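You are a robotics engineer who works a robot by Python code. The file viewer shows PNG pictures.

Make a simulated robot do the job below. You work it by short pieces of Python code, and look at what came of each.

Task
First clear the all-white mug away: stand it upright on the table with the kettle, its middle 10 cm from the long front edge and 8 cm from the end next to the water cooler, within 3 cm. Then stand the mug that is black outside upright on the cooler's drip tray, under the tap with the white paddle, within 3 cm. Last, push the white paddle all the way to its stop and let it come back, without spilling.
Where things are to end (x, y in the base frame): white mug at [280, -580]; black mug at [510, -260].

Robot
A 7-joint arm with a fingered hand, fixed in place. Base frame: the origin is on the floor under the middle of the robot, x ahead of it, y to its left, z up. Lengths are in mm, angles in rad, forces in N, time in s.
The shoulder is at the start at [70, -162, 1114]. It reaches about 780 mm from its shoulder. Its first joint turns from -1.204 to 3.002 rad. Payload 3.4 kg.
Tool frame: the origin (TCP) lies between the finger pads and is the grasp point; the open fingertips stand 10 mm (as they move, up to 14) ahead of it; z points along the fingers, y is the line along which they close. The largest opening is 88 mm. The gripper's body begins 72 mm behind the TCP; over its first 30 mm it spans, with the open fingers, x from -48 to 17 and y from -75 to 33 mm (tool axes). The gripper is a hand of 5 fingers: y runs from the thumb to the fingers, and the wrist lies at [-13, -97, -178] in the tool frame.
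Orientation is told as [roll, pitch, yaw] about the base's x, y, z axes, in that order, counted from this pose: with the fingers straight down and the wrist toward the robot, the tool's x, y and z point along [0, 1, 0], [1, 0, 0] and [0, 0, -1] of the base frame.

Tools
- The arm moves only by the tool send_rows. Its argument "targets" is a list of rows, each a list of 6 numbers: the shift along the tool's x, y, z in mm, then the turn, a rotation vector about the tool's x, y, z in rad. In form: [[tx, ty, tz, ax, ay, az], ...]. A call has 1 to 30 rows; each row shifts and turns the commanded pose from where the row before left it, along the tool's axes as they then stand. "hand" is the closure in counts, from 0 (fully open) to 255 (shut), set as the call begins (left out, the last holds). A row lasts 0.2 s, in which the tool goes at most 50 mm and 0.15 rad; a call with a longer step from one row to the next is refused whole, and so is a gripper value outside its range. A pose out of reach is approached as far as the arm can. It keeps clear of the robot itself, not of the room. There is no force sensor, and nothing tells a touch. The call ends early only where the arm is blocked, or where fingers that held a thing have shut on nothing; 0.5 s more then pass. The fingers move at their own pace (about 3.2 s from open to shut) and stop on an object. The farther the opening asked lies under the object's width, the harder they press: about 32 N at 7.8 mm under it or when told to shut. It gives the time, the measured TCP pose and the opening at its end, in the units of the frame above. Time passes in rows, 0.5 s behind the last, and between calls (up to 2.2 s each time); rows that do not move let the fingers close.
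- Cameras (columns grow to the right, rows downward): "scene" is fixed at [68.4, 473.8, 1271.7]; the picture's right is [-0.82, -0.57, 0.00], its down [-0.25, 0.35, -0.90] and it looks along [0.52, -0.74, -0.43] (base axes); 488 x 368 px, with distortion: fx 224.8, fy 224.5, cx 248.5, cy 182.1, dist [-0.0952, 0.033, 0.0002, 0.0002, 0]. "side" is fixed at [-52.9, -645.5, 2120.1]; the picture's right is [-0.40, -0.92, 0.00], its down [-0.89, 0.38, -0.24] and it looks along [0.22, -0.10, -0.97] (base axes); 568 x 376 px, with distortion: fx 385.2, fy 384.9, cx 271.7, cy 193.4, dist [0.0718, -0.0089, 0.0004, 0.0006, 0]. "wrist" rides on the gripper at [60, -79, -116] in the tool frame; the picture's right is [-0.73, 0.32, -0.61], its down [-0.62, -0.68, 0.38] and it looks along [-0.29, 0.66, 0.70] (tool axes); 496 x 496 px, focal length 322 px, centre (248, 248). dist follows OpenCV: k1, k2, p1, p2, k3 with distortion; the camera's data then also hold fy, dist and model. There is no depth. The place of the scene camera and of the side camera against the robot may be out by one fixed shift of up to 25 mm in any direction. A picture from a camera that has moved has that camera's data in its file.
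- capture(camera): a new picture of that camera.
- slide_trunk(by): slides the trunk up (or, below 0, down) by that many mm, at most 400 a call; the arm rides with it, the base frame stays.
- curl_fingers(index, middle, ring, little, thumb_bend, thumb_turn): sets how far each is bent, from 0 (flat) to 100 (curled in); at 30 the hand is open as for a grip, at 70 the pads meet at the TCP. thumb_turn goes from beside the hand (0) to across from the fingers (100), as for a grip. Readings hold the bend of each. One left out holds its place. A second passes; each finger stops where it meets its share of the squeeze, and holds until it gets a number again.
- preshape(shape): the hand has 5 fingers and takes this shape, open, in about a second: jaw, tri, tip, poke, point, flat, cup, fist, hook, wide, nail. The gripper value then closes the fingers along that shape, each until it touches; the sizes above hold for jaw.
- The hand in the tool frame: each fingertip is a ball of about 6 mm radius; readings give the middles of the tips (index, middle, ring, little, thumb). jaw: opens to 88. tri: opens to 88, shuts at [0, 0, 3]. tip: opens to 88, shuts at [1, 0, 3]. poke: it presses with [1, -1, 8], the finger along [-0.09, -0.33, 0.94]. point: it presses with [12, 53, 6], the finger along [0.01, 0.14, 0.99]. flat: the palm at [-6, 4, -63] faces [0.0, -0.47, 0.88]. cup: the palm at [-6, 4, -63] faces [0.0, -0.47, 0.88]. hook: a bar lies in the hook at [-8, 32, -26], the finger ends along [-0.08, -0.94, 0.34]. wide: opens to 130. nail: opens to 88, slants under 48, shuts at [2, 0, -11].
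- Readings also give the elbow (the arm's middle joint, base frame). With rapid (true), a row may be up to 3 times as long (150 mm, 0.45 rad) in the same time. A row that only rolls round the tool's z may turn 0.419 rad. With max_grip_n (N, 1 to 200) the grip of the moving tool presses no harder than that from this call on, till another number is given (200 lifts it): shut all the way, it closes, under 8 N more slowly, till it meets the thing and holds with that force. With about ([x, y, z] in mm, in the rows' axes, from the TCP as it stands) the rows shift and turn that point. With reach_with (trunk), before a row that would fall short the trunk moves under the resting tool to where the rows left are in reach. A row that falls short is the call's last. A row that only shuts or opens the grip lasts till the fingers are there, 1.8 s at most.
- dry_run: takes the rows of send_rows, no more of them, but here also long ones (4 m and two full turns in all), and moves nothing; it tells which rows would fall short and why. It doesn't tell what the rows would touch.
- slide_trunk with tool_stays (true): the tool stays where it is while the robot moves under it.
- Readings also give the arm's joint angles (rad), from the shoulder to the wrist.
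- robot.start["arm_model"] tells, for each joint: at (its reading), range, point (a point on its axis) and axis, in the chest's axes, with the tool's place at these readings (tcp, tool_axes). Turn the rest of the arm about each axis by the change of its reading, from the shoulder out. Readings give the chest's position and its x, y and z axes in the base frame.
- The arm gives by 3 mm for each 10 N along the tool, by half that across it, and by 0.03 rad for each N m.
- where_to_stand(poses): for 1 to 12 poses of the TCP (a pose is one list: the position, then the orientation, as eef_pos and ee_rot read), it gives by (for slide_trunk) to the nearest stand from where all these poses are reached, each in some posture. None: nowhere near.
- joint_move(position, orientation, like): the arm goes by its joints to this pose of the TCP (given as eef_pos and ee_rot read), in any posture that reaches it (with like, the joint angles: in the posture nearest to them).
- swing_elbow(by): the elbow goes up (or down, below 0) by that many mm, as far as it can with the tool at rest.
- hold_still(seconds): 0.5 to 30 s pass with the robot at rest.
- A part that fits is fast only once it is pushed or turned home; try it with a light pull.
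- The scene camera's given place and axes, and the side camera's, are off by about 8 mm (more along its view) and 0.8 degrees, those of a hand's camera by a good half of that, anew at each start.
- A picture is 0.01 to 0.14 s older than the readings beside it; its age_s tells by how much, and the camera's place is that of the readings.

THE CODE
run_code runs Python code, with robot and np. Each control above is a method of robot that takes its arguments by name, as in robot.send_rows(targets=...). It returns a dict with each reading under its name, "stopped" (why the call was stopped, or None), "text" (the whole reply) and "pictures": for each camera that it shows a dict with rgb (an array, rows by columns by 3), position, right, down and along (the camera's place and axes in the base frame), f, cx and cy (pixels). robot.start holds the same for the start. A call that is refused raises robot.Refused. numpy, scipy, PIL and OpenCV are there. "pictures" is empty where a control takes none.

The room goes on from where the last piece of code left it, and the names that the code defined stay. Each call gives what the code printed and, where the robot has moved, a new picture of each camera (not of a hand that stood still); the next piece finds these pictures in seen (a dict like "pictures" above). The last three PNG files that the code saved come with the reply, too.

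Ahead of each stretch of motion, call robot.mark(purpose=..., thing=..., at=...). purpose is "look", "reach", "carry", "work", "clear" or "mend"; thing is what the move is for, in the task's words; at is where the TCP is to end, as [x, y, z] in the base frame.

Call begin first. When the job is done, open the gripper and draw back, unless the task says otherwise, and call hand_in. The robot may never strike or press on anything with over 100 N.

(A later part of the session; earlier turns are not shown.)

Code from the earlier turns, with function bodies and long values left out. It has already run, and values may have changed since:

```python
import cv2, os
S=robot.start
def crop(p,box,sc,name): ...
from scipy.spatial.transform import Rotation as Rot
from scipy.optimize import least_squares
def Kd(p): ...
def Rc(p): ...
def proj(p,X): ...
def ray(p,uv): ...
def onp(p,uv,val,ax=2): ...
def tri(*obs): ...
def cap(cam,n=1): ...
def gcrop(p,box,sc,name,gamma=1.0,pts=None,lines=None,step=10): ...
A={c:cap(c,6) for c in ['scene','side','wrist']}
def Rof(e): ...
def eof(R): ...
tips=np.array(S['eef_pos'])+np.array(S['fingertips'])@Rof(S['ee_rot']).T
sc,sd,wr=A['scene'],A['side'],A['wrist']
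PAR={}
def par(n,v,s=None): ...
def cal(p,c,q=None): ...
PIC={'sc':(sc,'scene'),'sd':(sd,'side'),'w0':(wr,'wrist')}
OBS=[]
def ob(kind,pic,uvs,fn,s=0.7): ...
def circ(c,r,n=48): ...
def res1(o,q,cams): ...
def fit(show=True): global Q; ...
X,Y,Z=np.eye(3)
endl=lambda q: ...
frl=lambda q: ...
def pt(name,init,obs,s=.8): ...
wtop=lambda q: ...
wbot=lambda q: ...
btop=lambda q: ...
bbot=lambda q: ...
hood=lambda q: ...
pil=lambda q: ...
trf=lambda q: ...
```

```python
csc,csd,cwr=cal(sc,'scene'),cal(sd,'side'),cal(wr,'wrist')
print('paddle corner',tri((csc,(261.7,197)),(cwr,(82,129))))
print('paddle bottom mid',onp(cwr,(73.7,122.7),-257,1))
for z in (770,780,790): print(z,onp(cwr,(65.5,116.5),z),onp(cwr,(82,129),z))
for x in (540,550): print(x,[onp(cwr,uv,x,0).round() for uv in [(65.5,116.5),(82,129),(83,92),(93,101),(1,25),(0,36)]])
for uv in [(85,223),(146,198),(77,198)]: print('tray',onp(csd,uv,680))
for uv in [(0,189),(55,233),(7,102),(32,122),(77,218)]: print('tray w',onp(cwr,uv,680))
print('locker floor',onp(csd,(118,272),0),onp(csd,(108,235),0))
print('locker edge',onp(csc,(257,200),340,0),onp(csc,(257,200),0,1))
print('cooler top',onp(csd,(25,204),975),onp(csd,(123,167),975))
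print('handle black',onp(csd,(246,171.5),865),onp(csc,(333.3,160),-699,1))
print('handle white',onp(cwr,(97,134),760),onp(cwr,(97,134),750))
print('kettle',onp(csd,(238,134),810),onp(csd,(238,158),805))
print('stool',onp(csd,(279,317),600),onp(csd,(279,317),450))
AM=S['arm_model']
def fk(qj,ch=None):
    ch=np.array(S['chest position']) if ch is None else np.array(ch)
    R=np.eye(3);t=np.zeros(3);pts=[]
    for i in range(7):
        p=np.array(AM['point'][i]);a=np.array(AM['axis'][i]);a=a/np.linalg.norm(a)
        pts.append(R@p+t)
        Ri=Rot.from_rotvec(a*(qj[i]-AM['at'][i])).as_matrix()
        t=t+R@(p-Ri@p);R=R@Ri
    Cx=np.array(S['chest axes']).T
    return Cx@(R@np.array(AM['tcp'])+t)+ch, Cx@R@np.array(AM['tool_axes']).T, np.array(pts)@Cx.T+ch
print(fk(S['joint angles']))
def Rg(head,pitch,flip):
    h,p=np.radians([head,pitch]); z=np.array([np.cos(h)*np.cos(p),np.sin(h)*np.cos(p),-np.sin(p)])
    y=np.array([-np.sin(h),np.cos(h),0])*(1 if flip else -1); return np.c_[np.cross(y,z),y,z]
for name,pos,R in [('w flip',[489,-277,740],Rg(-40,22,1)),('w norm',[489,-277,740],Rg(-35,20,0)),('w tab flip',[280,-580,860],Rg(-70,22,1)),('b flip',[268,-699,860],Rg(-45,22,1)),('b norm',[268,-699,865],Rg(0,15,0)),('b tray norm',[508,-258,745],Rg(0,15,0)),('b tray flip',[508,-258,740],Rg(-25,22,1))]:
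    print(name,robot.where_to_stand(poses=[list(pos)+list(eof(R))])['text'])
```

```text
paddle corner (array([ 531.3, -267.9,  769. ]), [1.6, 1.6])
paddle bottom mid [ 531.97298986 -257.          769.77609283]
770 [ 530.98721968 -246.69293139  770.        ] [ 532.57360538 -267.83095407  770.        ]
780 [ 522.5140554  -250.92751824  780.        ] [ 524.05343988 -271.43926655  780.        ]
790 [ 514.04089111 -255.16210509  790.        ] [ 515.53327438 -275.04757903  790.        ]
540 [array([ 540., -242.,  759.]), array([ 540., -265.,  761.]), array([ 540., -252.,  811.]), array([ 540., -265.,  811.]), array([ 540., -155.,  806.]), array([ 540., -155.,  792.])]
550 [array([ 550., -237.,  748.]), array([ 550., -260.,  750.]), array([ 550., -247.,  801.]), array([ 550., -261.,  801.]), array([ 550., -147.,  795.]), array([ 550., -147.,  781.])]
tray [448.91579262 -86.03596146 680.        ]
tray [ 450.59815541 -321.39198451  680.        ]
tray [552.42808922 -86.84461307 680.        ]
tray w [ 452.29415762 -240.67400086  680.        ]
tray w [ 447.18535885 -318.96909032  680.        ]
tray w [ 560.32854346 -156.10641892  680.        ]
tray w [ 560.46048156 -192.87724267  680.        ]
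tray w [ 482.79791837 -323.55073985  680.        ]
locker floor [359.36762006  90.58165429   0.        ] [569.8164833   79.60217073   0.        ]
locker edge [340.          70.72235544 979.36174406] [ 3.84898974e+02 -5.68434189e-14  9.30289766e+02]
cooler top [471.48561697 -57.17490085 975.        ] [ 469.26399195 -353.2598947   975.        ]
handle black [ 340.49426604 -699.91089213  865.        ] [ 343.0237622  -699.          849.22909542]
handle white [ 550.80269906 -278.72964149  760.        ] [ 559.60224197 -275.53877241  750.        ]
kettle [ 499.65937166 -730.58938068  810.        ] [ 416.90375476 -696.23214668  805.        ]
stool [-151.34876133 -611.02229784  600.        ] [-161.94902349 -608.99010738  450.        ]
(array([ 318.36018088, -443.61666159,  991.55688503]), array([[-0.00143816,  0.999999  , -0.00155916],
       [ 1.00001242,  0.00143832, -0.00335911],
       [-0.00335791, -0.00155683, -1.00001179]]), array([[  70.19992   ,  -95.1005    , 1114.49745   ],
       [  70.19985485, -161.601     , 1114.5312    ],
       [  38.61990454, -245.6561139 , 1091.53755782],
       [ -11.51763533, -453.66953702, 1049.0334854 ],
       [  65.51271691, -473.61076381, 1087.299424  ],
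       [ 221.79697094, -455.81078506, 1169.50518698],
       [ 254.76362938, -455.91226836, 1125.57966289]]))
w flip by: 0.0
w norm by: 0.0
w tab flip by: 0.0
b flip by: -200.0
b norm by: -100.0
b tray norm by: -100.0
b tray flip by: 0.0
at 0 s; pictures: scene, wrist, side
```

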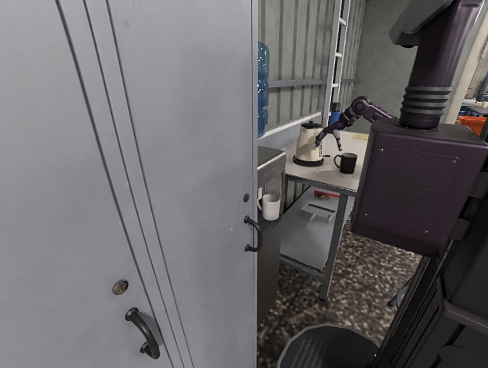

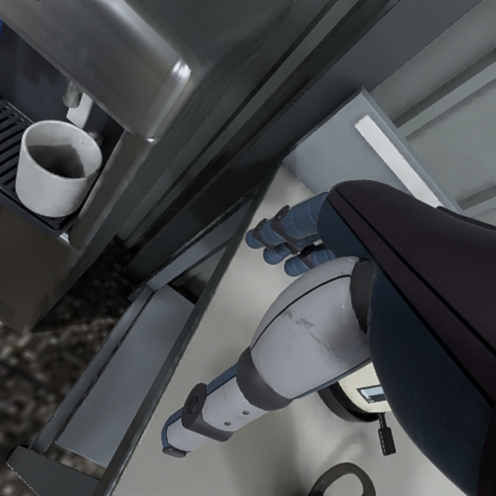

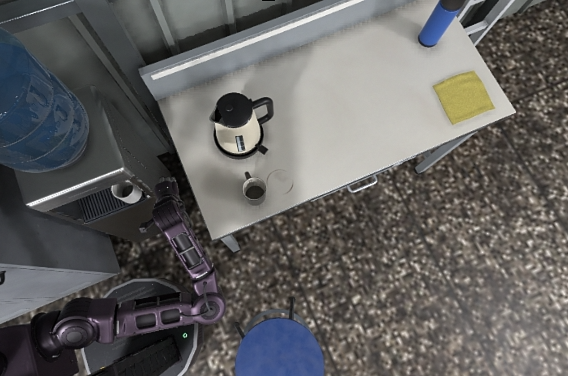

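```python
RS=Rof(S['ee_rot']);pS=np.array(S['eef_pos'])
def totool(p,pos,R):
    p=dict(p);p['position']=R.T@(p['position']-pos)
    for k in ('right','down','along'): p[k]=R.T@p[k]
    return p
tw=totool(cwr,pS,RS); print(tw['position'])
for n,uv,x in [('dip',(264,237),6),('pip',(286,226),8),('prox',(320,214),9),('tip',(210,412),0),('tmcp',(262,382),0),('tmid',(310,335),0),('tbase',(365,295),0)]:
    P=onp(tw,uv,x,0);print(n,P.round(),'mm/px',(np.dot(P-tw['position'],tw['along'])/322).round(2))
for uv in [(316,138),(322.5,129.5),(330,125),(339,121),(342,113),(348,105),(352,124),(344,128),(337,129),(333,131),(327,132)]:
    print(uv,(RS.T@(onp(csc,uv,-450,1)-pS)).round())
lo,hi=np.array(AM['range']).T
def ik(pos,R,q0,ch=None,w=1.0):
    def f(q):
        p,r,_=fk(q,ch); return np.r_[p-pos,300*Rot.from_matrix(r@R.T).as_rotvec(),w*(q-q0)]
    so=least_squares(f,np.clip(q0,lo+.011,hi-.011),bounds=(lo+.01,hi-.01)); return so.x,np.linalg.norm(so.fun[:6])
for dz in (0,-100):
  q=np.array(S['joint angles']);ch=np.array(S['chest position'])+[0,0,dz]
  for name,pos,R in [('pre',[400,-230,770],Rg(-40,22,1)),('w flip',[489,-277,740],Rg(-40,22,1)),('out',[380,-280,770],Rg(-45,22,1)),('up',[330,-450,900],Rg(-60,22,1)),('w tab flip',[280,-580,860],Rg(-70,22,1)),('b flip',[268,-699,860],Rg(-50,22,1)),('b flip',[268,-699,860],Rg(-35,22,1)),('b pre',[190,-650,890],Rg(-35,22,1)),('b tray flip',[495,-258,740],Rg(-15,22,1))]:
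    q,e=ik(np.array(pos),R,q,ch); print(name,q.round(2),round(e,1),fk(q,ch)[2][[3,5]].round().tolist())
gcrop(csc,(300,85,400,165),10,'a.png',0.6)
```

```text
[  56.2418752   -71.97069523 -116.33600677]
dip [  6.  42. -10.] mm/px 0.51
pip [  8.  34. -30.] mm/px 0.45
prox [  9.  25. -53.] mm/px 0.38
tip [  0. -43. -13.] mm/px 0.33
tmcp [  0. -35. -37.] mm/px 0.3
tmid [  0. -22. -53.] mm/px 0.29
tbase [ -0. -13. -70.] mm/px 0.27
(316, 138) [ -4.  56. -29.]
(322.5, 129.5) [ -4.  32. -68.]
(330, 125) [ -4.   4. -90.]
(339, 121) [  -4.  -30. -110.]
(342, 113) [  -4.  -37. -142.]
(348, 105) [  -4.  -55. -174.]
(352, 124) [  -4.  -80. -105.]
(344, 128) [ -4. -53. -85.]
(337, 129) [ -4. -26. -78.]
(333, 131) [ -4. -12. -68.]
(327, 132) [ -4.  12. -60.]
pre [-0.49  0.22  0.01  2.23 -0.1  -0.48 -1.03] 0.0 [[-46.0, -229.0, 835.0], [215.0, -201.0, 848.0]]
w flip [-0.19  0.35 -0.01  1.87  0.03 -0.4  -1.  ] 0.0 [[42.0, -268.0, 825.0], [304.0, -248.0, 818.0]]
out [-0.56  0.24  0.14  2.23 -0.05 -0.44 -0.99] 0.0 [[-64.0, -238.0, 846.0], [198.0, -235.0, 848.0]]
up [-0.73  0.53  0.75  2.42  0.37 -0.73 -0.82] 0.0 [[-86.0, -335.0, 910.0], [166.0, -360.0, 978.0]]
w tab flip [-0.86  0.59  0.89  2.02  0.48 -0.41 -0.84] 0.0 [[-103.0, -351.0, 940.0], [134.0, -463.0, 938.0]]
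b flip [-1.14  1.04  0.85  1.16 -0.04  0.62 -0.02] 0.0 [[-46.0, -439.0, 1041.0], [91.0, -639.0, 938.0]]
b flip [-0.91  1.19  0.62  0.72 -0.07  1.13 -0.06] 0.0 [[5.0, -454.0, 1035.0], [81.0, -687.0, 938.0]]
b pre [-1.14  0.81  1.16  1.21 -0.49  1.08  0.19] 0.0 [[-102.0, -403.0, 1023.0], [3.0, -638.0, 968.0]]
b tray flip [-0.04  0.91 -0.48  1.74 -0.55 -0.03  0.01] 0.0 [[87.0, -398.0, 914.0], [315.0, -310.0, 818.0]]
pre [-0.38  0.45 -0.04  2.5  -0.12 -0.86 -0.81] 12.9 [[-7.0, -294.0, 745.0], [222.0, -204.0, 837.0]]
w flip [-0.14  0.56 -0.05  2.18  0.04 -0.76 -0.8 ] 0.0 [[62.0, -324.0, 750.0], [304.0, -248.0, 818.0]]
out [-0.52  0.5   0.13  2.5  -0.08 -0.78 -0.73] 14.3 [[-38.0, -312.0, 766.0], [205.0, -241.0, 835.0]]
up [-0.59  0.69  1.05  2.5   0.73 -1.08 -0.89] 13.3 [[-41.0, -377.0, 821.0], [170.0, -374.0, 977.0]]
w tab flip [-0.69  0.59  1.18  2.18  0.82 -0.84 -1.13] 0.0 [[-75.0, -356.0, 821.0], [134.0, -463.0, 938.0]]
b flip [-0.37  0.84  1.4   1.34  1.56 -1.22 -2.22] 0.0 [[7.0, -410.0, 840.0], [91.0, -639.0, 938.0]]
b flip [-0.48  1.01  1.37  0.98  1.87 -1.4  -2.55] 0.0 [[11.0, -439.0, 888.0], [81.0, -687.0, 938.0]]
b pre [-0.82  0.79  1.62  1.34  2.03 -1.4  -2.41] 0.0 [[-73.0, -402.0, 881.0], [3.0, -638.0, 968.0]]
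b tray flip [ 0.01  0.11  0.48  2.05  1.   -1.17 -2.11] 0.0 [[99.0, -208.0, 709.0], [315.0, -310.0, 818.0]]
at 0 s; pictures: a.png
```

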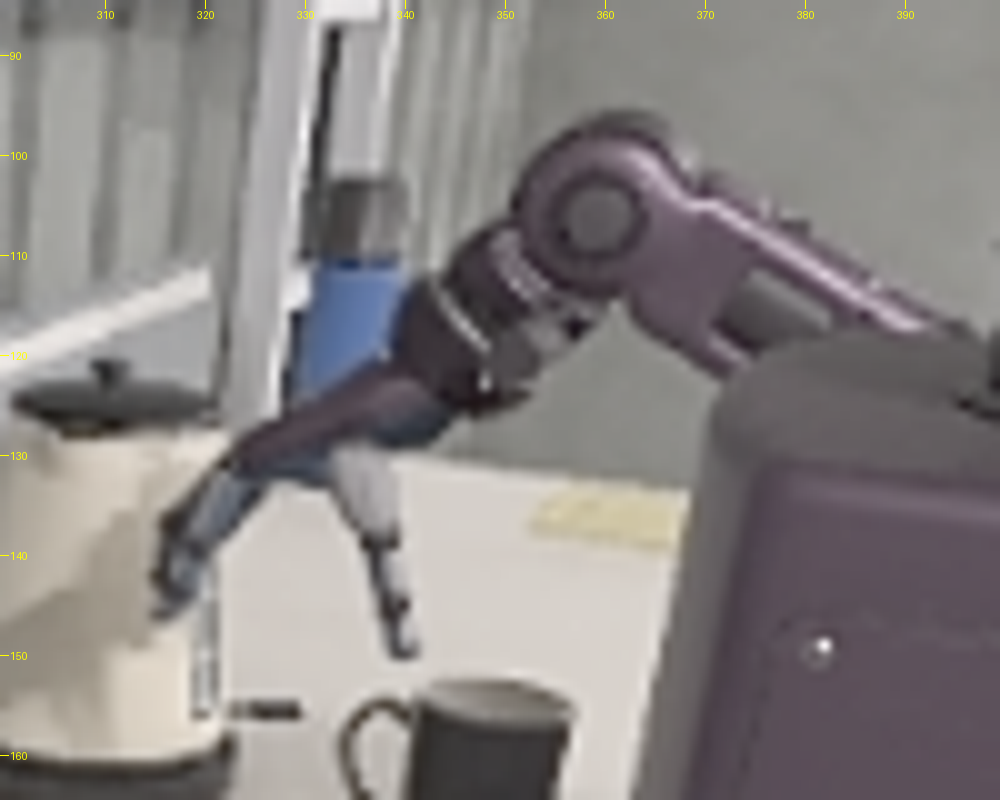

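```python
from scipy.interpolate import CubicSpline, PchipInterpolator
ST=dict(S); CMD=[np.array(S['eef_pos'],float),Rof(S['ee_rot'])]
def path(wps,v=35,w=0.11,start=None,n=None,ease=0.25):
    p0,r0=start or CMD
    P=np.array([p0]+[np.array(a,float) for a,_ in wps]); V=np.array([np.zeros(3)]+[Rot.from_matrix(b@r0.T).as_rotvec() for _,b in wps])
    d=np.maximum(np.linalg.norm(np.diff(P,axis=0),axis=1)/v,np.linalg.norm(np.diff(V,axis=0),axis=1)/w); s=np.r_[0,np.cumsum(d+1e-6)]
    sp=PchipInterpolator(s,np.c_[P,V]); n=n or max(2,int(np.ceil(s[-1]/(1-ease))))
    t=(np.arange(n)+.5)/n; vel=np.minimum(1,np.minimum(t,1-t)/ease); u=np.cumsum(vel)/vel.sum()*s[-1]
    return [(x[:3],Rot.from_rotvec(x[3:]).as_matrix()@r0) for x in sp(u)]
def rows(poses,start=None):
    p,r=start or CMD; out=[]
    for P,R in poses:
        out.append([float(x) for x in np.r_[r.T@(P-p),Rot.from_matrix(r.T@R).as_rotvec()]]); p,r=P,R
    return out
def rep(r):
    global ST; ST=r
    print({k:r[k] for k in ('stopped','time','eef_pos','ee_rot','gripper_width','bend','fingertips','joint angles','elbow','chest position')})
    print('err',(np.array(r['eef_pos'])-CMD[0]).round(1),Rot.from_matrix(Rof(r['ee_rot'])@CMD[1].T).as_rotvec().round(3))
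def go(poses,**k):
    r=robot.send_rows(targets=rows(poses),**k); CMD[:]=[poses[-1][0].copy(),poses[-1][1].copy()]; rep(r)
    if r['stopped']: print(r['text'])
    return r
RW=Rg(-45,28,1)
p1=path([([385,-205,745],RW)])
p2=path([([450,-240,722],RW),([489,-277,720],RW)],start=p1[-1],n=6)
print(len(p1)); r=robot.dry_run(targets=rows(p1+p2)); print(r['text'],r.keys())
seq=[p1[4],p1[9],p1[-1],p2[-1],(np.array([400,-275,730.]),RW),(np.array([350,-380,860.]),Rg(-50,28,1)),(np.array([280,-580,860.]),Rg(-55,28,1)),(np.array([280,-580,840.]),Rg(-55,28,1)),(np.array([270,-570,930.]),Rg(-55,30,1)),(np.array([268,-699,930.]),Rg(-45,35,1)),(np.array([268,-699,848.]),Rg(-45,35,1)),(np.array([268,-699,970.]),Rg(-45,35,1)),(np.array([320,-400,950.]),Rg(-30,35,1)),(np.array([390,-258,740.]),Rg(-15,35,1)),(np.array([492,-258,730.]),Rg(-15,35,1))]
print(robot.dry_run(targets=rows(seq))['text'])
```

```text
16
would fall short: row 7, 8, 9, 10, 11, 12, 13, 14, 15 (row 7: joint 4 at its end (1 is at the shoulder); short by 19.0 mm and 0.07 rad; another posture of the arm reaches the last pose; with reach_with the robot looks for a place from which the rows are in reach)
fingertips at the last pose, as now bent (base frame): [[524.0, -242.0, 713.0], [530.0, -247.0, 725.0], [533.0, -250.0, 739.0], [526.0, -245.0, 758.0], [455.0, -313.0, 719.0]] dict_keys(['stopped', 'text', 'would fall short', 'fingertips at the last pose, as now bent (base frame)', 'pictures'])
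would fall short: row 2, 3 (row 2: joint 4 at its end (1 is at the shoulder); short by 106.0 mm and 0.401 rad; another posture of the arm reaches the last pose; with reach_with the robot looks for a place from which the rows are in reach)
fingertips at the last pose, as now bent (base frame): [[504.0, -210.0, 724.0], [513.0, -211.0, 735.0], [518.0, -213.0, 748.0], [512.0, -213.0, 768.0], [480.0, -306.0, 729.0]]
at 0 s; pictures: scene, wrist, side
```

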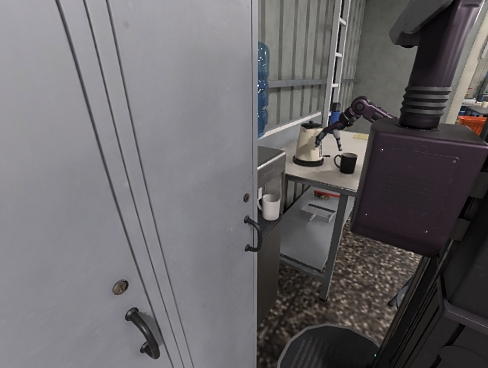

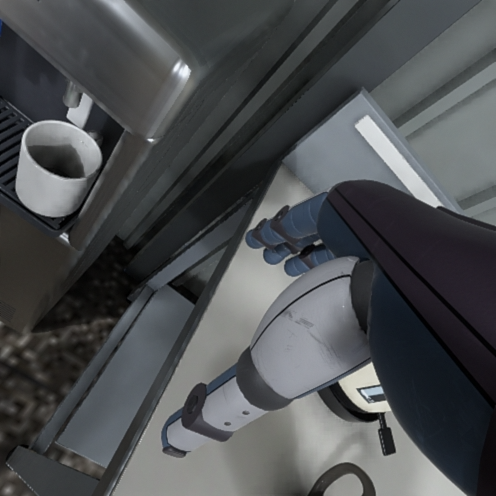

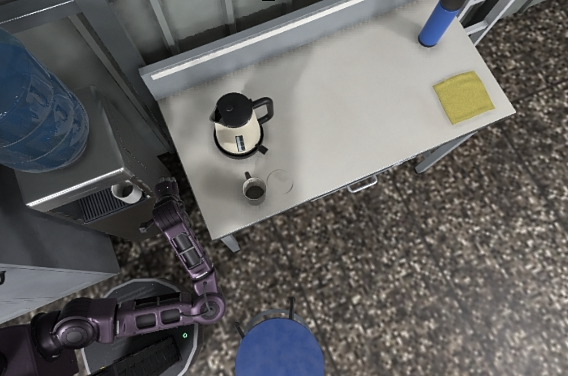

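```python
def wd(poses,dz=0):
    return [int(np.linalg.norm(P+R@np.array([-13,-97,-178])-np.array([70,-162,ST['chest position'][2]+dz]))) for P,R in poses]
def slerp(Ra,Rb,t): return Rot.from_rotvec(t*Rot.from_matrix(Rb@Ra.T).as_rotvec()).as_matrix()@Ra
print(wd(p1))
p1=path([([365,-405,825],slerp(RS,RW,.6)),([392,-215,728],RW)],v=38)
p2=path([([450,-240,722],RW),([489,-277,720],RW)],start=p1[-1],n=6)
print(len(p1),wd(p1+p2)); print(robot.dry_run(targets=rows(p1+p2))['text'])
q=np.array(S['joint angles'])
for P,R in p1:
    q,e=ik(P,R,q); print(P.round(),(P+R@[-20,80,-10]).round(),q.round(2),round(e,1),fk(q)[2][[3,5]].round().tolist())
```

```text
[333, 322, 304, 282, 258, 240, 226, 219, 220, 227, 241, 260, 279, 294, 304, 307]
18 [335, 331, 325, 317, 307, 300, 296, 294, 295, 298, 299, 299, 301, 305, 312, 319, 324, 326, 331, 346, 360, 374, 388, 393]
every row is in reach
fingertips at the last pose, as now bent (base frame): [[524.0, -242.0, 713.0], [530.0, -247.0, 725.0], [533.0, -249.0, 739.0], [526.0, -245.0, 758.0], [455.0, -313.0, 719.0]]
[ 318. -446.  988.] [ 398. -465.  999.] [-0.94  1.13  1.4   2.1   1.48 -1.4   0.08] 0.0 [[-14.0, -453.0, 1047.0], [220.0, -458.0, 1166.0]]
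[ 320. -445.  980.] [ 401. -463.  992.] [-0.95  1.11  1.37  2.12  1.45 -1.36  0.06] 0.0 [[-17.0, -451.0, 1045.0], [221.0, -454.0, 1157.0]]
[ 324. -445.  966.] [ 405. -459.  981.] [-0.95  1.09  1.32  2.14  1.39 -1.3   0.02] 0.0 [[-21.0, -449.0, 1041.0], [222.0, -448.0, 1141.0]]
[ 330. -443.  948.] [ 411. -452.  965.] [-0.96  1.07  1.25  2.18  1.31 -1.21 -0.02] 0.0 [[-27.0, -446.0, 1036.0], [222.0, -440.0, 1120.0]]
[ 337. -439.  924.] [ 417. -442.  945.] [-0.97  1.05  1.15  2.22  1.19 -1.1  -0.06] 0.0 [[-32.0, -442.0, 1031.0], [223.0, -428.0, 1092.0]]
[ 343. -434.  902.] [ 423. -431.  926.] [-0.97  1.03  1.04  2.25  1.06 -0.99 -0.08] 0.0 [[-36.0, -439.0, 1025.0], [223.0, -416.0, 1064.0]]
[ 349. -428.  880.] [ 428. -418.  906.] [-0.96  1.01  0.91  2.27  0.9  -0.9  -0.09] 0.0 [[-38.0, -436.0, 1017.0], [222.0, -404.0, 1037.0]]
[ 355. -421.  860.] [ 432. -405.  887.] [-0.92  1.    0.78  2.27  0.74 -0.82 -0.1 ] 0.0 [[-38.0, -432.0, 1007.0], [222.0, -392.0, 1010.0]]
[ 361. -412.  840.] [ 436. -390.  868.] [-0.86  0.97  0.64  2.27  0.58 -0.77 -0.12] 0.0 [[-37.0, -425.0, 991.0], [221.0, -379.0, 983.0]]
[ 366. -403.  821.] [ 439. -375.  850.] [-0.79  0.92  0.51  2.26  0.44 -0.72 -0.15] 0.0 [[-37.0, -416.0, 973.0], [220.0, -367.0, 958.0]]
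[ 371. -386.  803.] [ 442. -353.  832.] [-0.71  0.85  0.38  2.25  0.28 -0.7  -0.2 ] 0.0 [[-37.0, -402.0, 949.0], [220.0, -348.0, 932.0]]
[ 376. -361.  786.] [ 444. -322.  814.] [-0.63  0.76  0.24  2.25  0.13 -0.69 -0.26] 0.0 [[-36.0, -380.0, 922.0], [219.0, -321.0, 908.0]]
[ 381. -328.  769.] [ 446. -284.  796.] [-0.57  0.66  0.12  2.25 -0.03 -0.68 -0.33] 0.0 [[-36.0, -353.0, 894.0], [218.0, -288.0, 884.0]]
[ 385. -290.  754.] [ 447. -241.  779.] [-0.51  0.54  0.    2.23 -0.2  -0.66 -0.4 ] 0.0 [[-36.0, -319.0, 869.0], [218.0, -250.0, 861.0]]
[ 388. -258.  742.] [ 448. -206.  766.] [-0.48  0.44 -0.08  2.2  -0.33 -0.63 -0.45] 0.0 [[-35.0, -290.0, 853.0], [217.0, -218.0, 844.0]]
[ 390. -234.  734.] [ 449. -180.  757.] [-0.47  0.36 -0.13  2.17 -0.42 -0.6  -0.49] 0.0 [[-35.0, -268.0, 843.0], [217.0, -195.0, 832.0]]
[ 392. -220.  730.] [ 449. -164.  752.] [-0.46  0.32 -0.16  2.15 -0.48 -0.58 -0.5 ] 0.0 [[-35.0, -254.0, 838.0], [217.0, -181.0, 825.0]]
[ 392. -215.  728.] [ 449. -159.  750.] [-0.46  0.31 -0.17  2.14 -0.5  -0.58 -0.51] 0.0 [[-35.0, -250.0, 836.0], [217.0, -177.0, 823.0]]
at 0 s; pictures: scene, wrist, side
```

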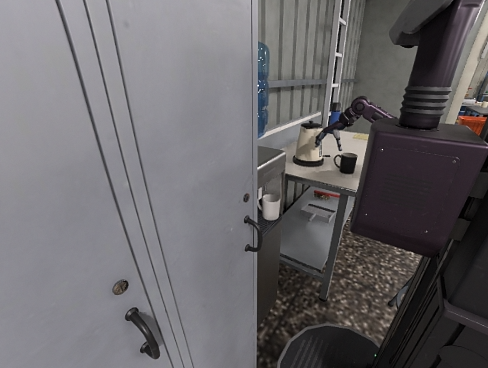

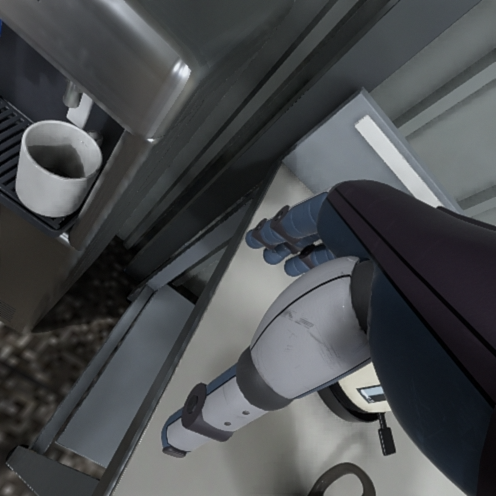

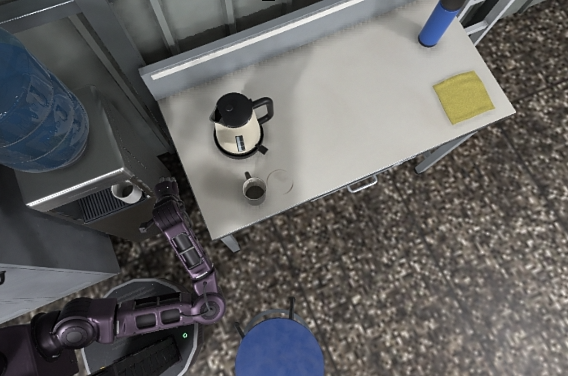

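```python
p1=path([([355,-405,820],slerp(RS,RW,.6)),([380,-205,728],RW)],v=38)
t=robot.dry_run(targets=rows(p1))['text']; print(wd(p1),t[:150])
if t.startswith('every'):
    robot.mark(purpose='reach',thing='all-white mug',at=[489,-277,720])
    rep(robot.preshape(shape='wide'))
    go(p1,hand=60)
    w1=cap('wrist',4); s1=cap('scene',4); d1=cap('side',4); ST1=dict(ST)
    def tipsof(r): return np.array(r['eef_pos'])+np.array(r['fingertips'])@Rof(r['ee_rot']).T
    LN=[circ(*wtop(Q)),circ(*wbot(Q)),[[467,-327,680],[467,-327,884],[467,-85,884],[467,-85,680]],circ([511,-256.5,818],8),[[532,-268,810],[532,-268,770],[532,-246,770],[532,-246,810]]]
    gcrop(cal(w1,'wrist'),(0,0,496,496),2,'a.png',0.7,pts=tipsof(ST),lines=LN,step=20)
    gcrop(cal(s1,'scene'),(250,160,370,260),8,'b.png',0.6,pts=tipsof(ST))
    gcrop(cal(d1,'side'),(70,170,210,310),6,'c.png',0.6,pts=tipsof(ST))
```

```text
[335, 331, 324, 315, 305, 298, 293, 292, 293, 296, 297, 296, 297, 301, 307, 314, 319, 321] every row is in reach
fingertips at the last pose, as now bent (base frame): [[415.0, -170.0, 722.0], [421.0, -174.0, 733.0], [424.0, -177.0, 747.0], 
{'stopped': None, 'time': 0.9, 'eef_pos': [317.0, -445.2, 990.9], 'ee_rot': [0.001, -0.001, 0.002], 'gripper_width': 126.4, 'bend': [13.0, 16.0, 14.0, 3.0, 0.0, 100.0], 'fingertips': [[4.6, 69.9, -9.4], [-8.7, 69.8, -9.7], [-22.9, 68.9, -12.0], [-38.2, 63.2, -29.3], [-0.6, -69.7, -11.1]], 'joint angles': [-0.941, 1.134, 1.403, 2.103, 1.484, -1.412, 0.099], 'elbow': [-12.2, -453.8, 1048.9], 'chest position': [-0.3, -2.8, 1114.5]}
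err [-0.2  0.4 -0.3] [0. 0. 0.]
{'stopped': None, 'time': 4.9, 'eef_pos': [382.4, -206.0, 727.6], 'ee_rot': [-1.084, 0.006, 0.781], 'gripper_width': 101.5, 'bend': [27.0, 26.0, 26.0, 21.0, 5.0, 98.0], 'fingertips': [[4.8, 55.0, -0.9], [-9.0, 56.0, 0.5], [-23.1, 56.3, -2.8], [-38.0, 54.4, -20.2], [0.1, -55.7, -1.5]], 'joint angles': [-0.492, 0.216, -0.145, 2.154, -0.482, -0.548, -0.614], 'elbow': [-48.4, -223.1, 831.0], 'chest position': [-0.3, -1.1, 1113.9]}
err [ 2.4 -1.  -0.4] [-0.006  0.003 -0.004]
at 5 s; pictures: scene, wrist, side, a.png, b.png, c.png
```

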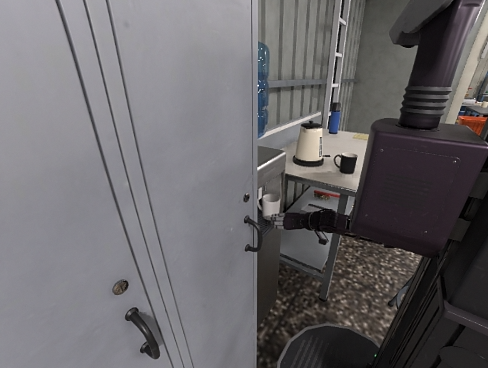

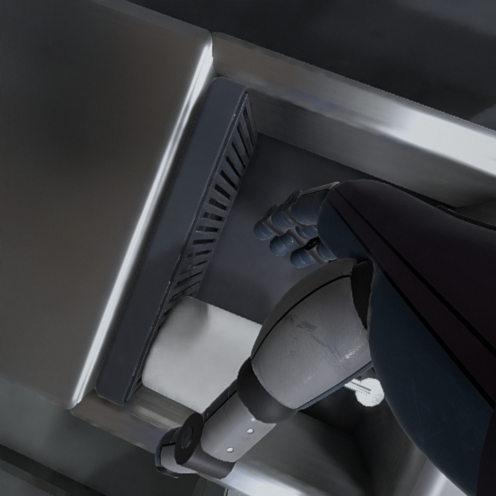

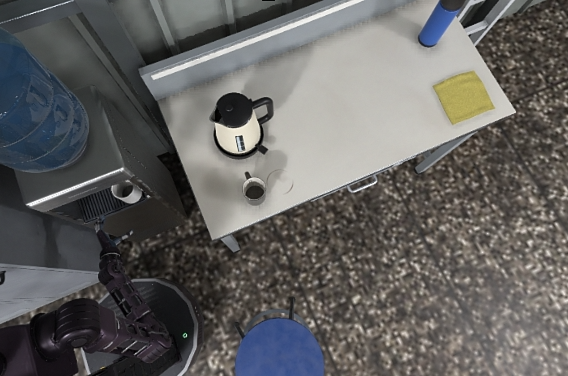

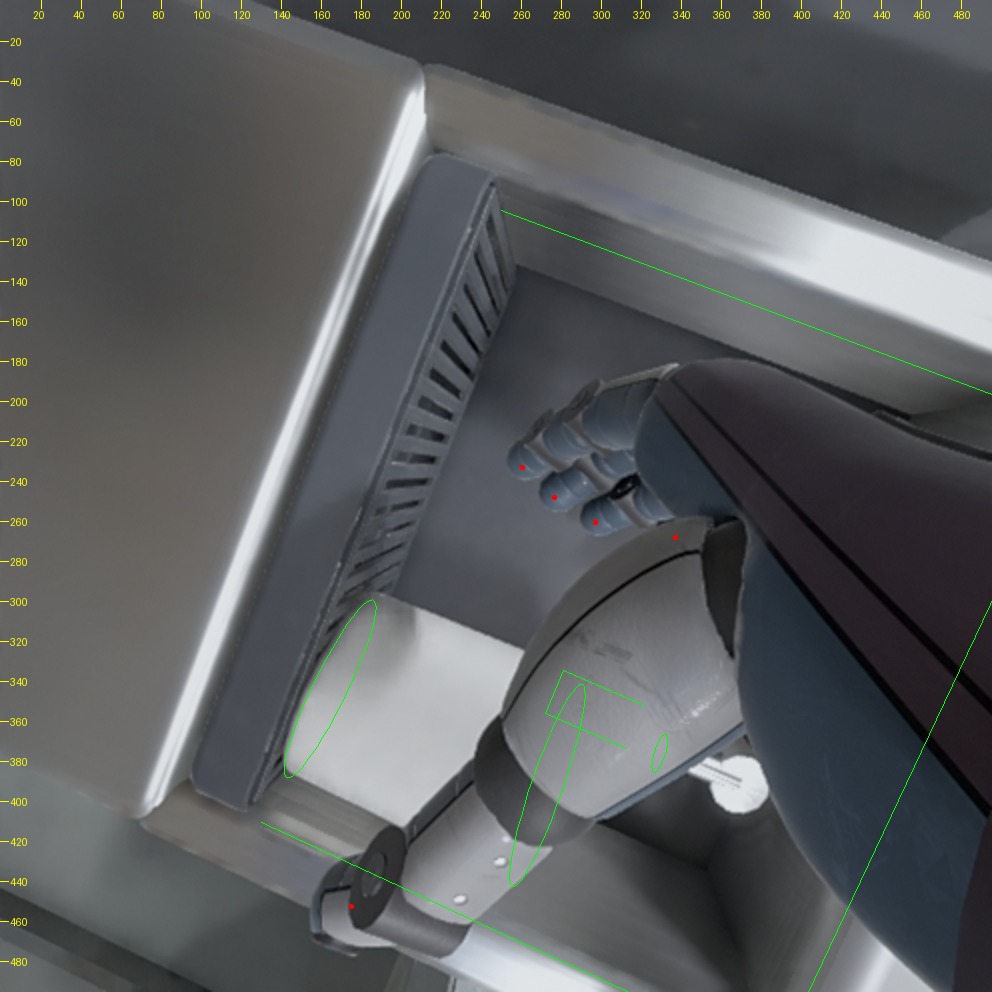

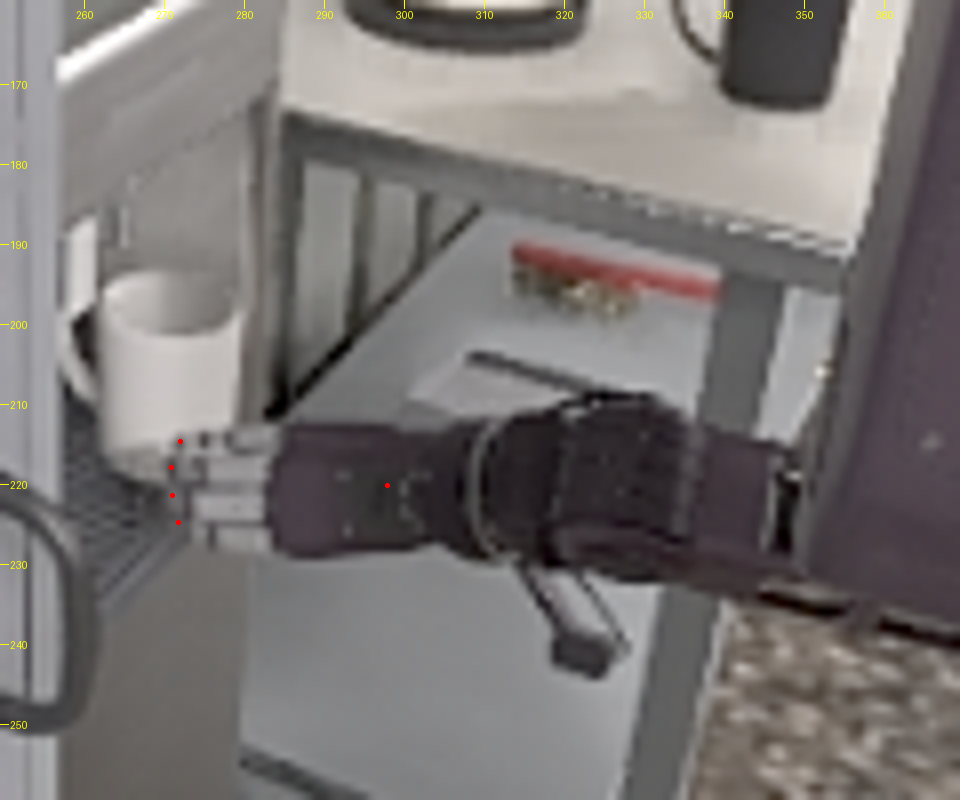

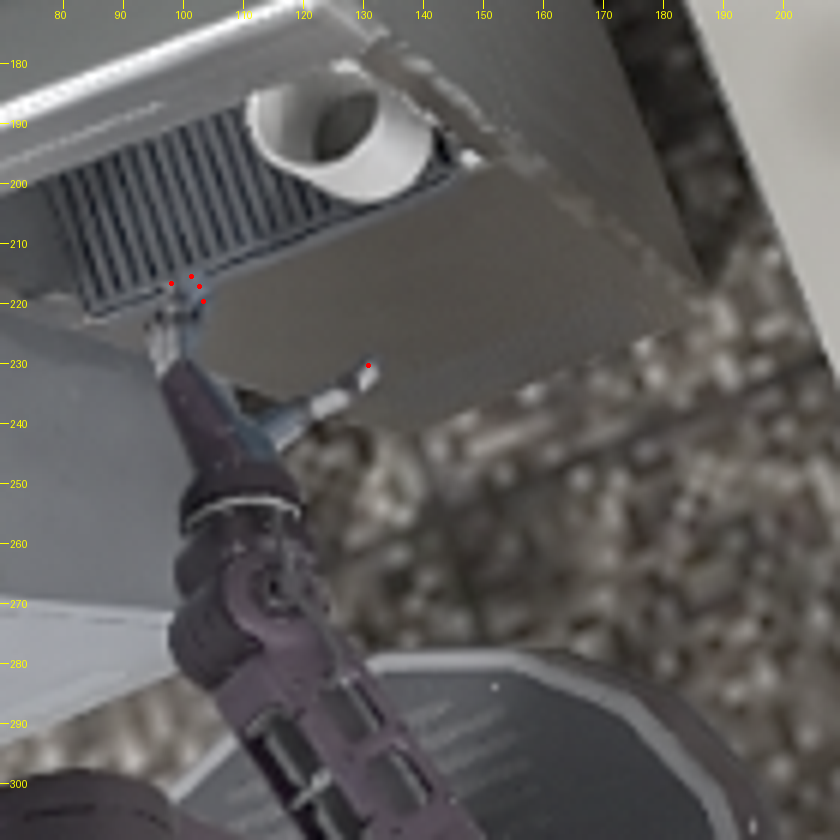

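```python
cw1=cal(w1,'wrist');print(cw1['position'],w1['position'])
for uv in [(322,241),(323,244.3),(328,241),(318.5,242)]:
    for y in (-168,-180):
        P=onp(csc,uv,y,1); print(uv,P.round(),(RW.T@(P-ST['eef_pos'])).round())
gcrop(cw1,(60,270,280,440),5,'a.png',0.6)
gcrop(cw1,(250,340,440,496),5,'b.png',0.6)
gcrop(cal(d1,'side'),(85,175,155,260),12,'c.png',0.6,pts=tipsof(ST))
```

```text
[ 237.83968804 -162.77870476  732.83074716] [ 233.7 -168.3  727. ]
(322, 241) [ 217. -168.  732.] [  63.  -90. -130.]
(322, 241) [ 219. -180.  723.] [  67.  -97. -116.]
(323, 244.3) [ 211. -168.  720.] [  76.  -94. -127.]
(323, 244.3) [ 213. -180.  710.] [  81. -101. -113.]
(328, 241) [ 196. -168.  742.] [  62. -105. -147.]
(328, 241) [ 198. -180.  732.] [  66. -112. -133.]
(318.5, 242) [ 228. -168.  722.] [  68.  -82. -118.]
(318.5, 242) [ 231. -180.  712.] [  72.  -89. -104.]
at 5 s; pictures: a.png, b.png, c.png
```

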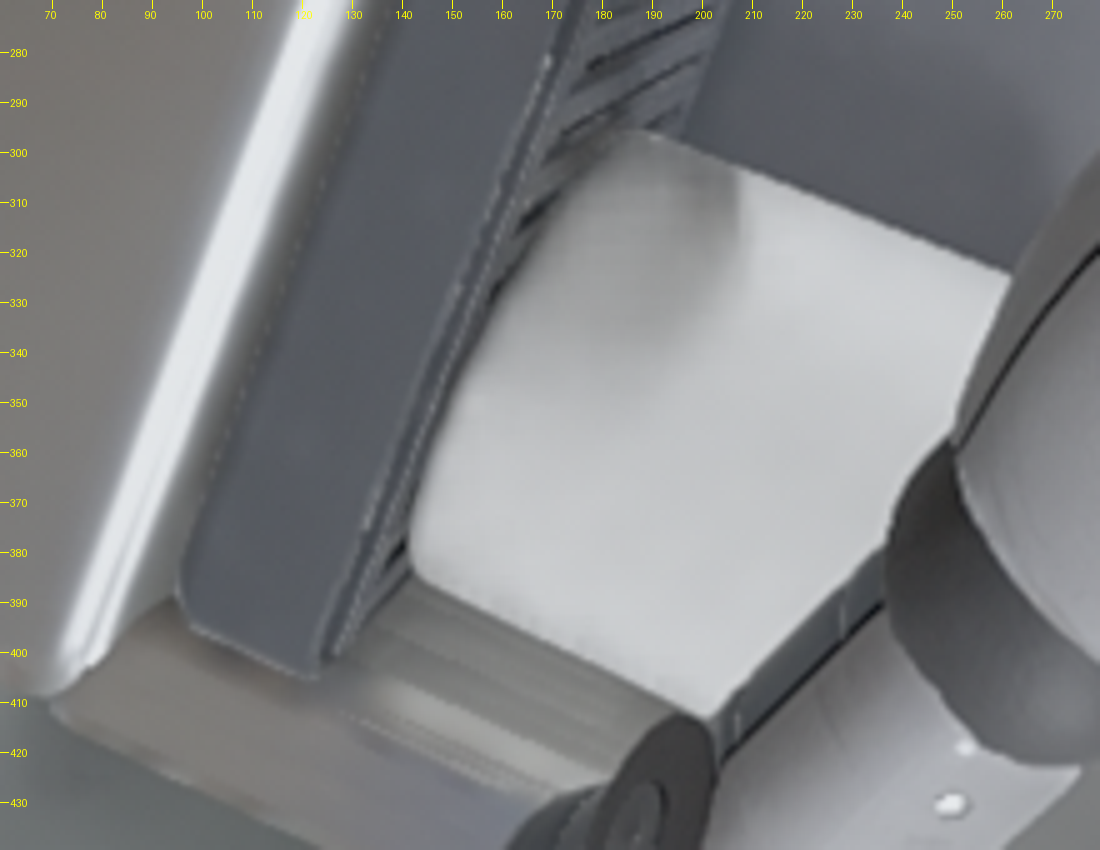

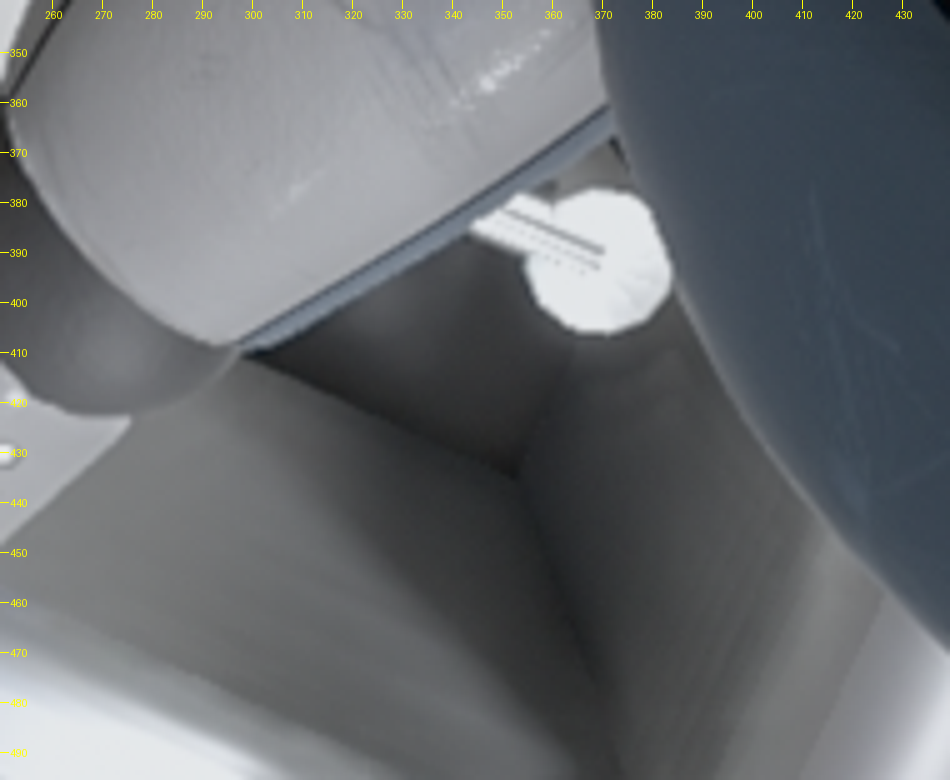

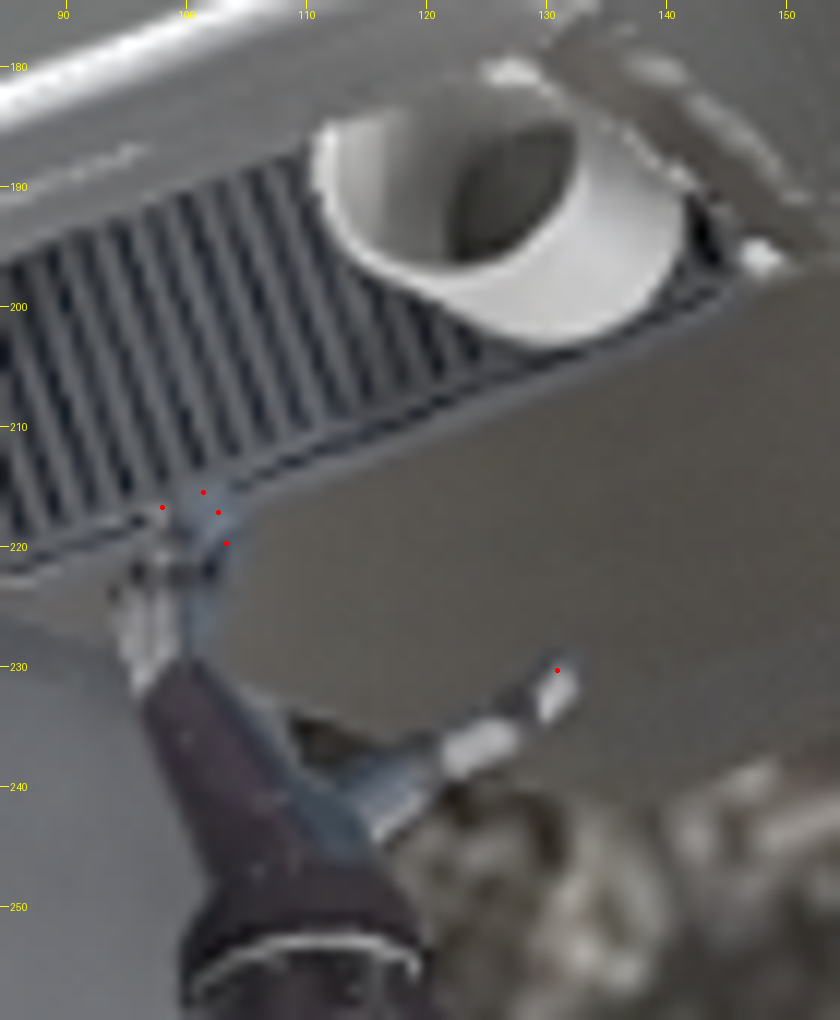

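```python
_res1=res1
def res1(o,q,cams):
    if o[0]!='s': return _res1(o,q,cams)
    kind,pic,n,fn,s,_=o; p=cams[pic]; R=Rc(p); c,r=fn(q)
    v=(np.c_[n,np.ones(len(n))]@R)[:,:2]; v/=np.linalg.norm(v,axis=1)[:,None]; d=np.array(c[:2])-p['position'][:2]
    return (abs(v[:,0]*d[1]-v[:,1]*d[0])-r)/np.linalg.norm(d)*p['f']
PIC['w1']=(w1,'wrist'); t1=tipsof(ST1)
for i,uv in [(0,(262,230.5)),(1,(278,246)),(2,(298.5,258))]: ob('p','w1',[uv],lambda q,i=i:t1[i],2)
ob('p','sd',[(131.3,230.3)],lambda q:t1[4]); ob('p','sd',[(101.7,216)],lambda q:t1[2],1)
ob('p','sc',[(272,214.5)],lambda q:t1[3],1)
par('wrm',38.5,.7)
ob('s','w1',[(210,304),(235,314.3),(260,324.5),(170,398),(200,413)],lambda q:([q['wx'],q['wy']],q['wrm']),1)
ob('c','w1',[(141,378),(144,365),(151,346),(165,319),(177,300.5)],wbot,1.2)
ob('l','w1',[(124,399),(133,374),(151,327),(169,282),(234,114)],trf,1); ob('l','w0',[(0,190),(45,225)],trf,1.5); ob('l','sd',[(86,222.3),(143,200)],trf,.8); ob('l','sc',[(262,235),(280,217)],trf,1)
par('nbx',565)
ob('p','w1',[(353.5,435)],lambda q:[q['nbx'],q['cyr'],q['cz1']],1.5)
ob('l','w1',[(298,411)],lambda q:([q['nbx'],q['cyr'],0],Z),1.5)
ob('l','w1',[(126,408),(160,425)],pil,3)
ob('p','w1',[(369.5,392)],lambda q:[q['spx'],q['spy'],q['cz1']-18],8)
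ob('l','w1',[(369.5,392),(350,383.5)],lambda q:([q['spx'],q['spy'],0],Z),1.5)
fit()
cw1=cal(w1,'wrist')
for uv in [(258,132),(196,296)]: print(onp(cw1,uv,Q['trz']))
csd=cal(sd,'side')
for uv,z in [((131.3,230.3),728),((127.8,234.3),736),((120,238.3),746),((112,242),760)]:
    P=onp(csd,uv,z); print((RW.T@(P-ST['eef_pos'])).round())
```

```text
comx=6.589±6; comy=14.56±6.5; comz=-1.512±7.1; scenet0=-0.7607±4.6; scener0=0.004742±0.0061; scenet1=0.703±4.6; scener1=-0.0004283±0.0051; scenet2=-1.385±7; scener2=-0.01527±0.005; sidet0=-0.833±4.6; sider0=0.004176±0.0049; sidet1=-0.3383±4.7; sider1=0.001184±0.0045; sidet2=-0.5807±7.4; sider2=-0.002143±0.0033; wristt0=7.576±0.78; wristr0=-0.0008747±0.0041; wristt1=-2.081±0.93; wristr1=0.0001789±0.0031; wristt2=3.072±1.3; wristr2=0.001191±0.0024; tx=182.4±2.2; ty=-504.6±1.3; tz=798±2.9; tyaw=0.0003439±0.0032; swx=391.2±2.6; swy=-793.8±4.5; swz=836.1±3.8; stripx=744.7±6.9; stripy=-530.9±3; stripz=947.5±4.1; bkx=749.6±8.7; bky=-504.4±3.3; bkz=801.6±7.4; wx=490.7±1.4; wy=-275.1±0.64; wz1=772.6±1.2; wz0=679.7±0.66; wr1=39.42±0.27; wr0=37.73±0.72; bx=268.4±1.8; by=-699.5±2.8; bz1=891.5±3.4; br1=39.25±0.76; br0=36.02±1.3; cx=467±1.7; cz1=883.6±1.6; cyr=-326.4±0.84; cyl=-70±3e+02; trx=450.9±2; trz=675.8±0.75; cyaw=0.002643±0.0083; spx=511.5±1.8; spy=-256±0.98; spz=817.1±2.3; wrm=38.91±0.38; nbx=574.2±3
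6 p sd [(142.3, 229)] [ 1.9 -5.7]
[559.4517006  -75.87721166 675.75479003]
[ 574.25238434 -256.05410845  675.75479003]
[  0. -56.  -2.]
[  1. -54. -21.]
[  3. -39. -45.]
[  1. -25. -70.]
at 5 s; pictures: none, as the robot has not moved
```

```python
RW=Rg(-41,28,1); GW=np.array([490.7,-275.1,718.5]); e=np.array([1.8,-0.7,0])
hW=np.array([np.cos(np.radians(-41)),np.sin(np.radians(-41)),0])
p2=path([(GW-55*hW-e+[0,0,2],RW),(GW-25*hW-e,RW),(GW-e,RW)],v=20)
robot.mark(purpose='reach',thing='all-white mug',at=GW.tolist())
go(p2)
def look(n=3,box_s=(245,160,345,240),box_d=(90,165,180,255),lines=None):
    global w,s,d
    w=cap('wrist',n); s=cap('scene',n); d=cap('side',n)
    gcrop(cal(w,'wrist'),(0,0,496,496),2,'a.png',0.65,pts=tipsof(ST),lines=lines,step=20)
    gcrop(cal(s,'scene'),box_s,900/(box_s[2]-box_s[0]),'b.png',0.6,pts=tipsof(ST))
    gcrop(cal(d,'side'),box_d,900/(box_d[2]-box_d[0]),'c.png',0.6,pts=tipsof(ST))
look(lines=[circ(*wtop(Q)),circ(*wbot(Q)),[[467,-326.4,680],[467,-326.4,800]]])
w2=w;ST2=dict(ST)
```

```text
{'stopped': None, 'time': 7.0, 'eef_pos': [490.3, -276.3, 716.6], 'ee_rot': [-1.085, 0.004, 0.856], 'gripper_width': 101.5, 'bend': [27.0, 26.0, 26.0, 21.0, 5.0, 98.0], 'fingertips': [[4.8, 55.0, -0.9], [-9.0, 56.0, 0.5], [-23.1, 56.3, -2.8], [-38.0, 54.4, -20.2], [0.1, -55.7, -1.5]], 'joint angles': [-0.145, 0.506, -0.185, 1.819, -0.169, -0.469, -0.579], 'elbow': [59.8, -308.1, 842.0], 'chest position': [0.2, -1.5, 1114.0]}
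err [ 1.4 -1.9 -1.9] [-0.005  0.     0.001]
at 7 s; pictures: scene, wrist, side, a.png, b.png, c.png
```

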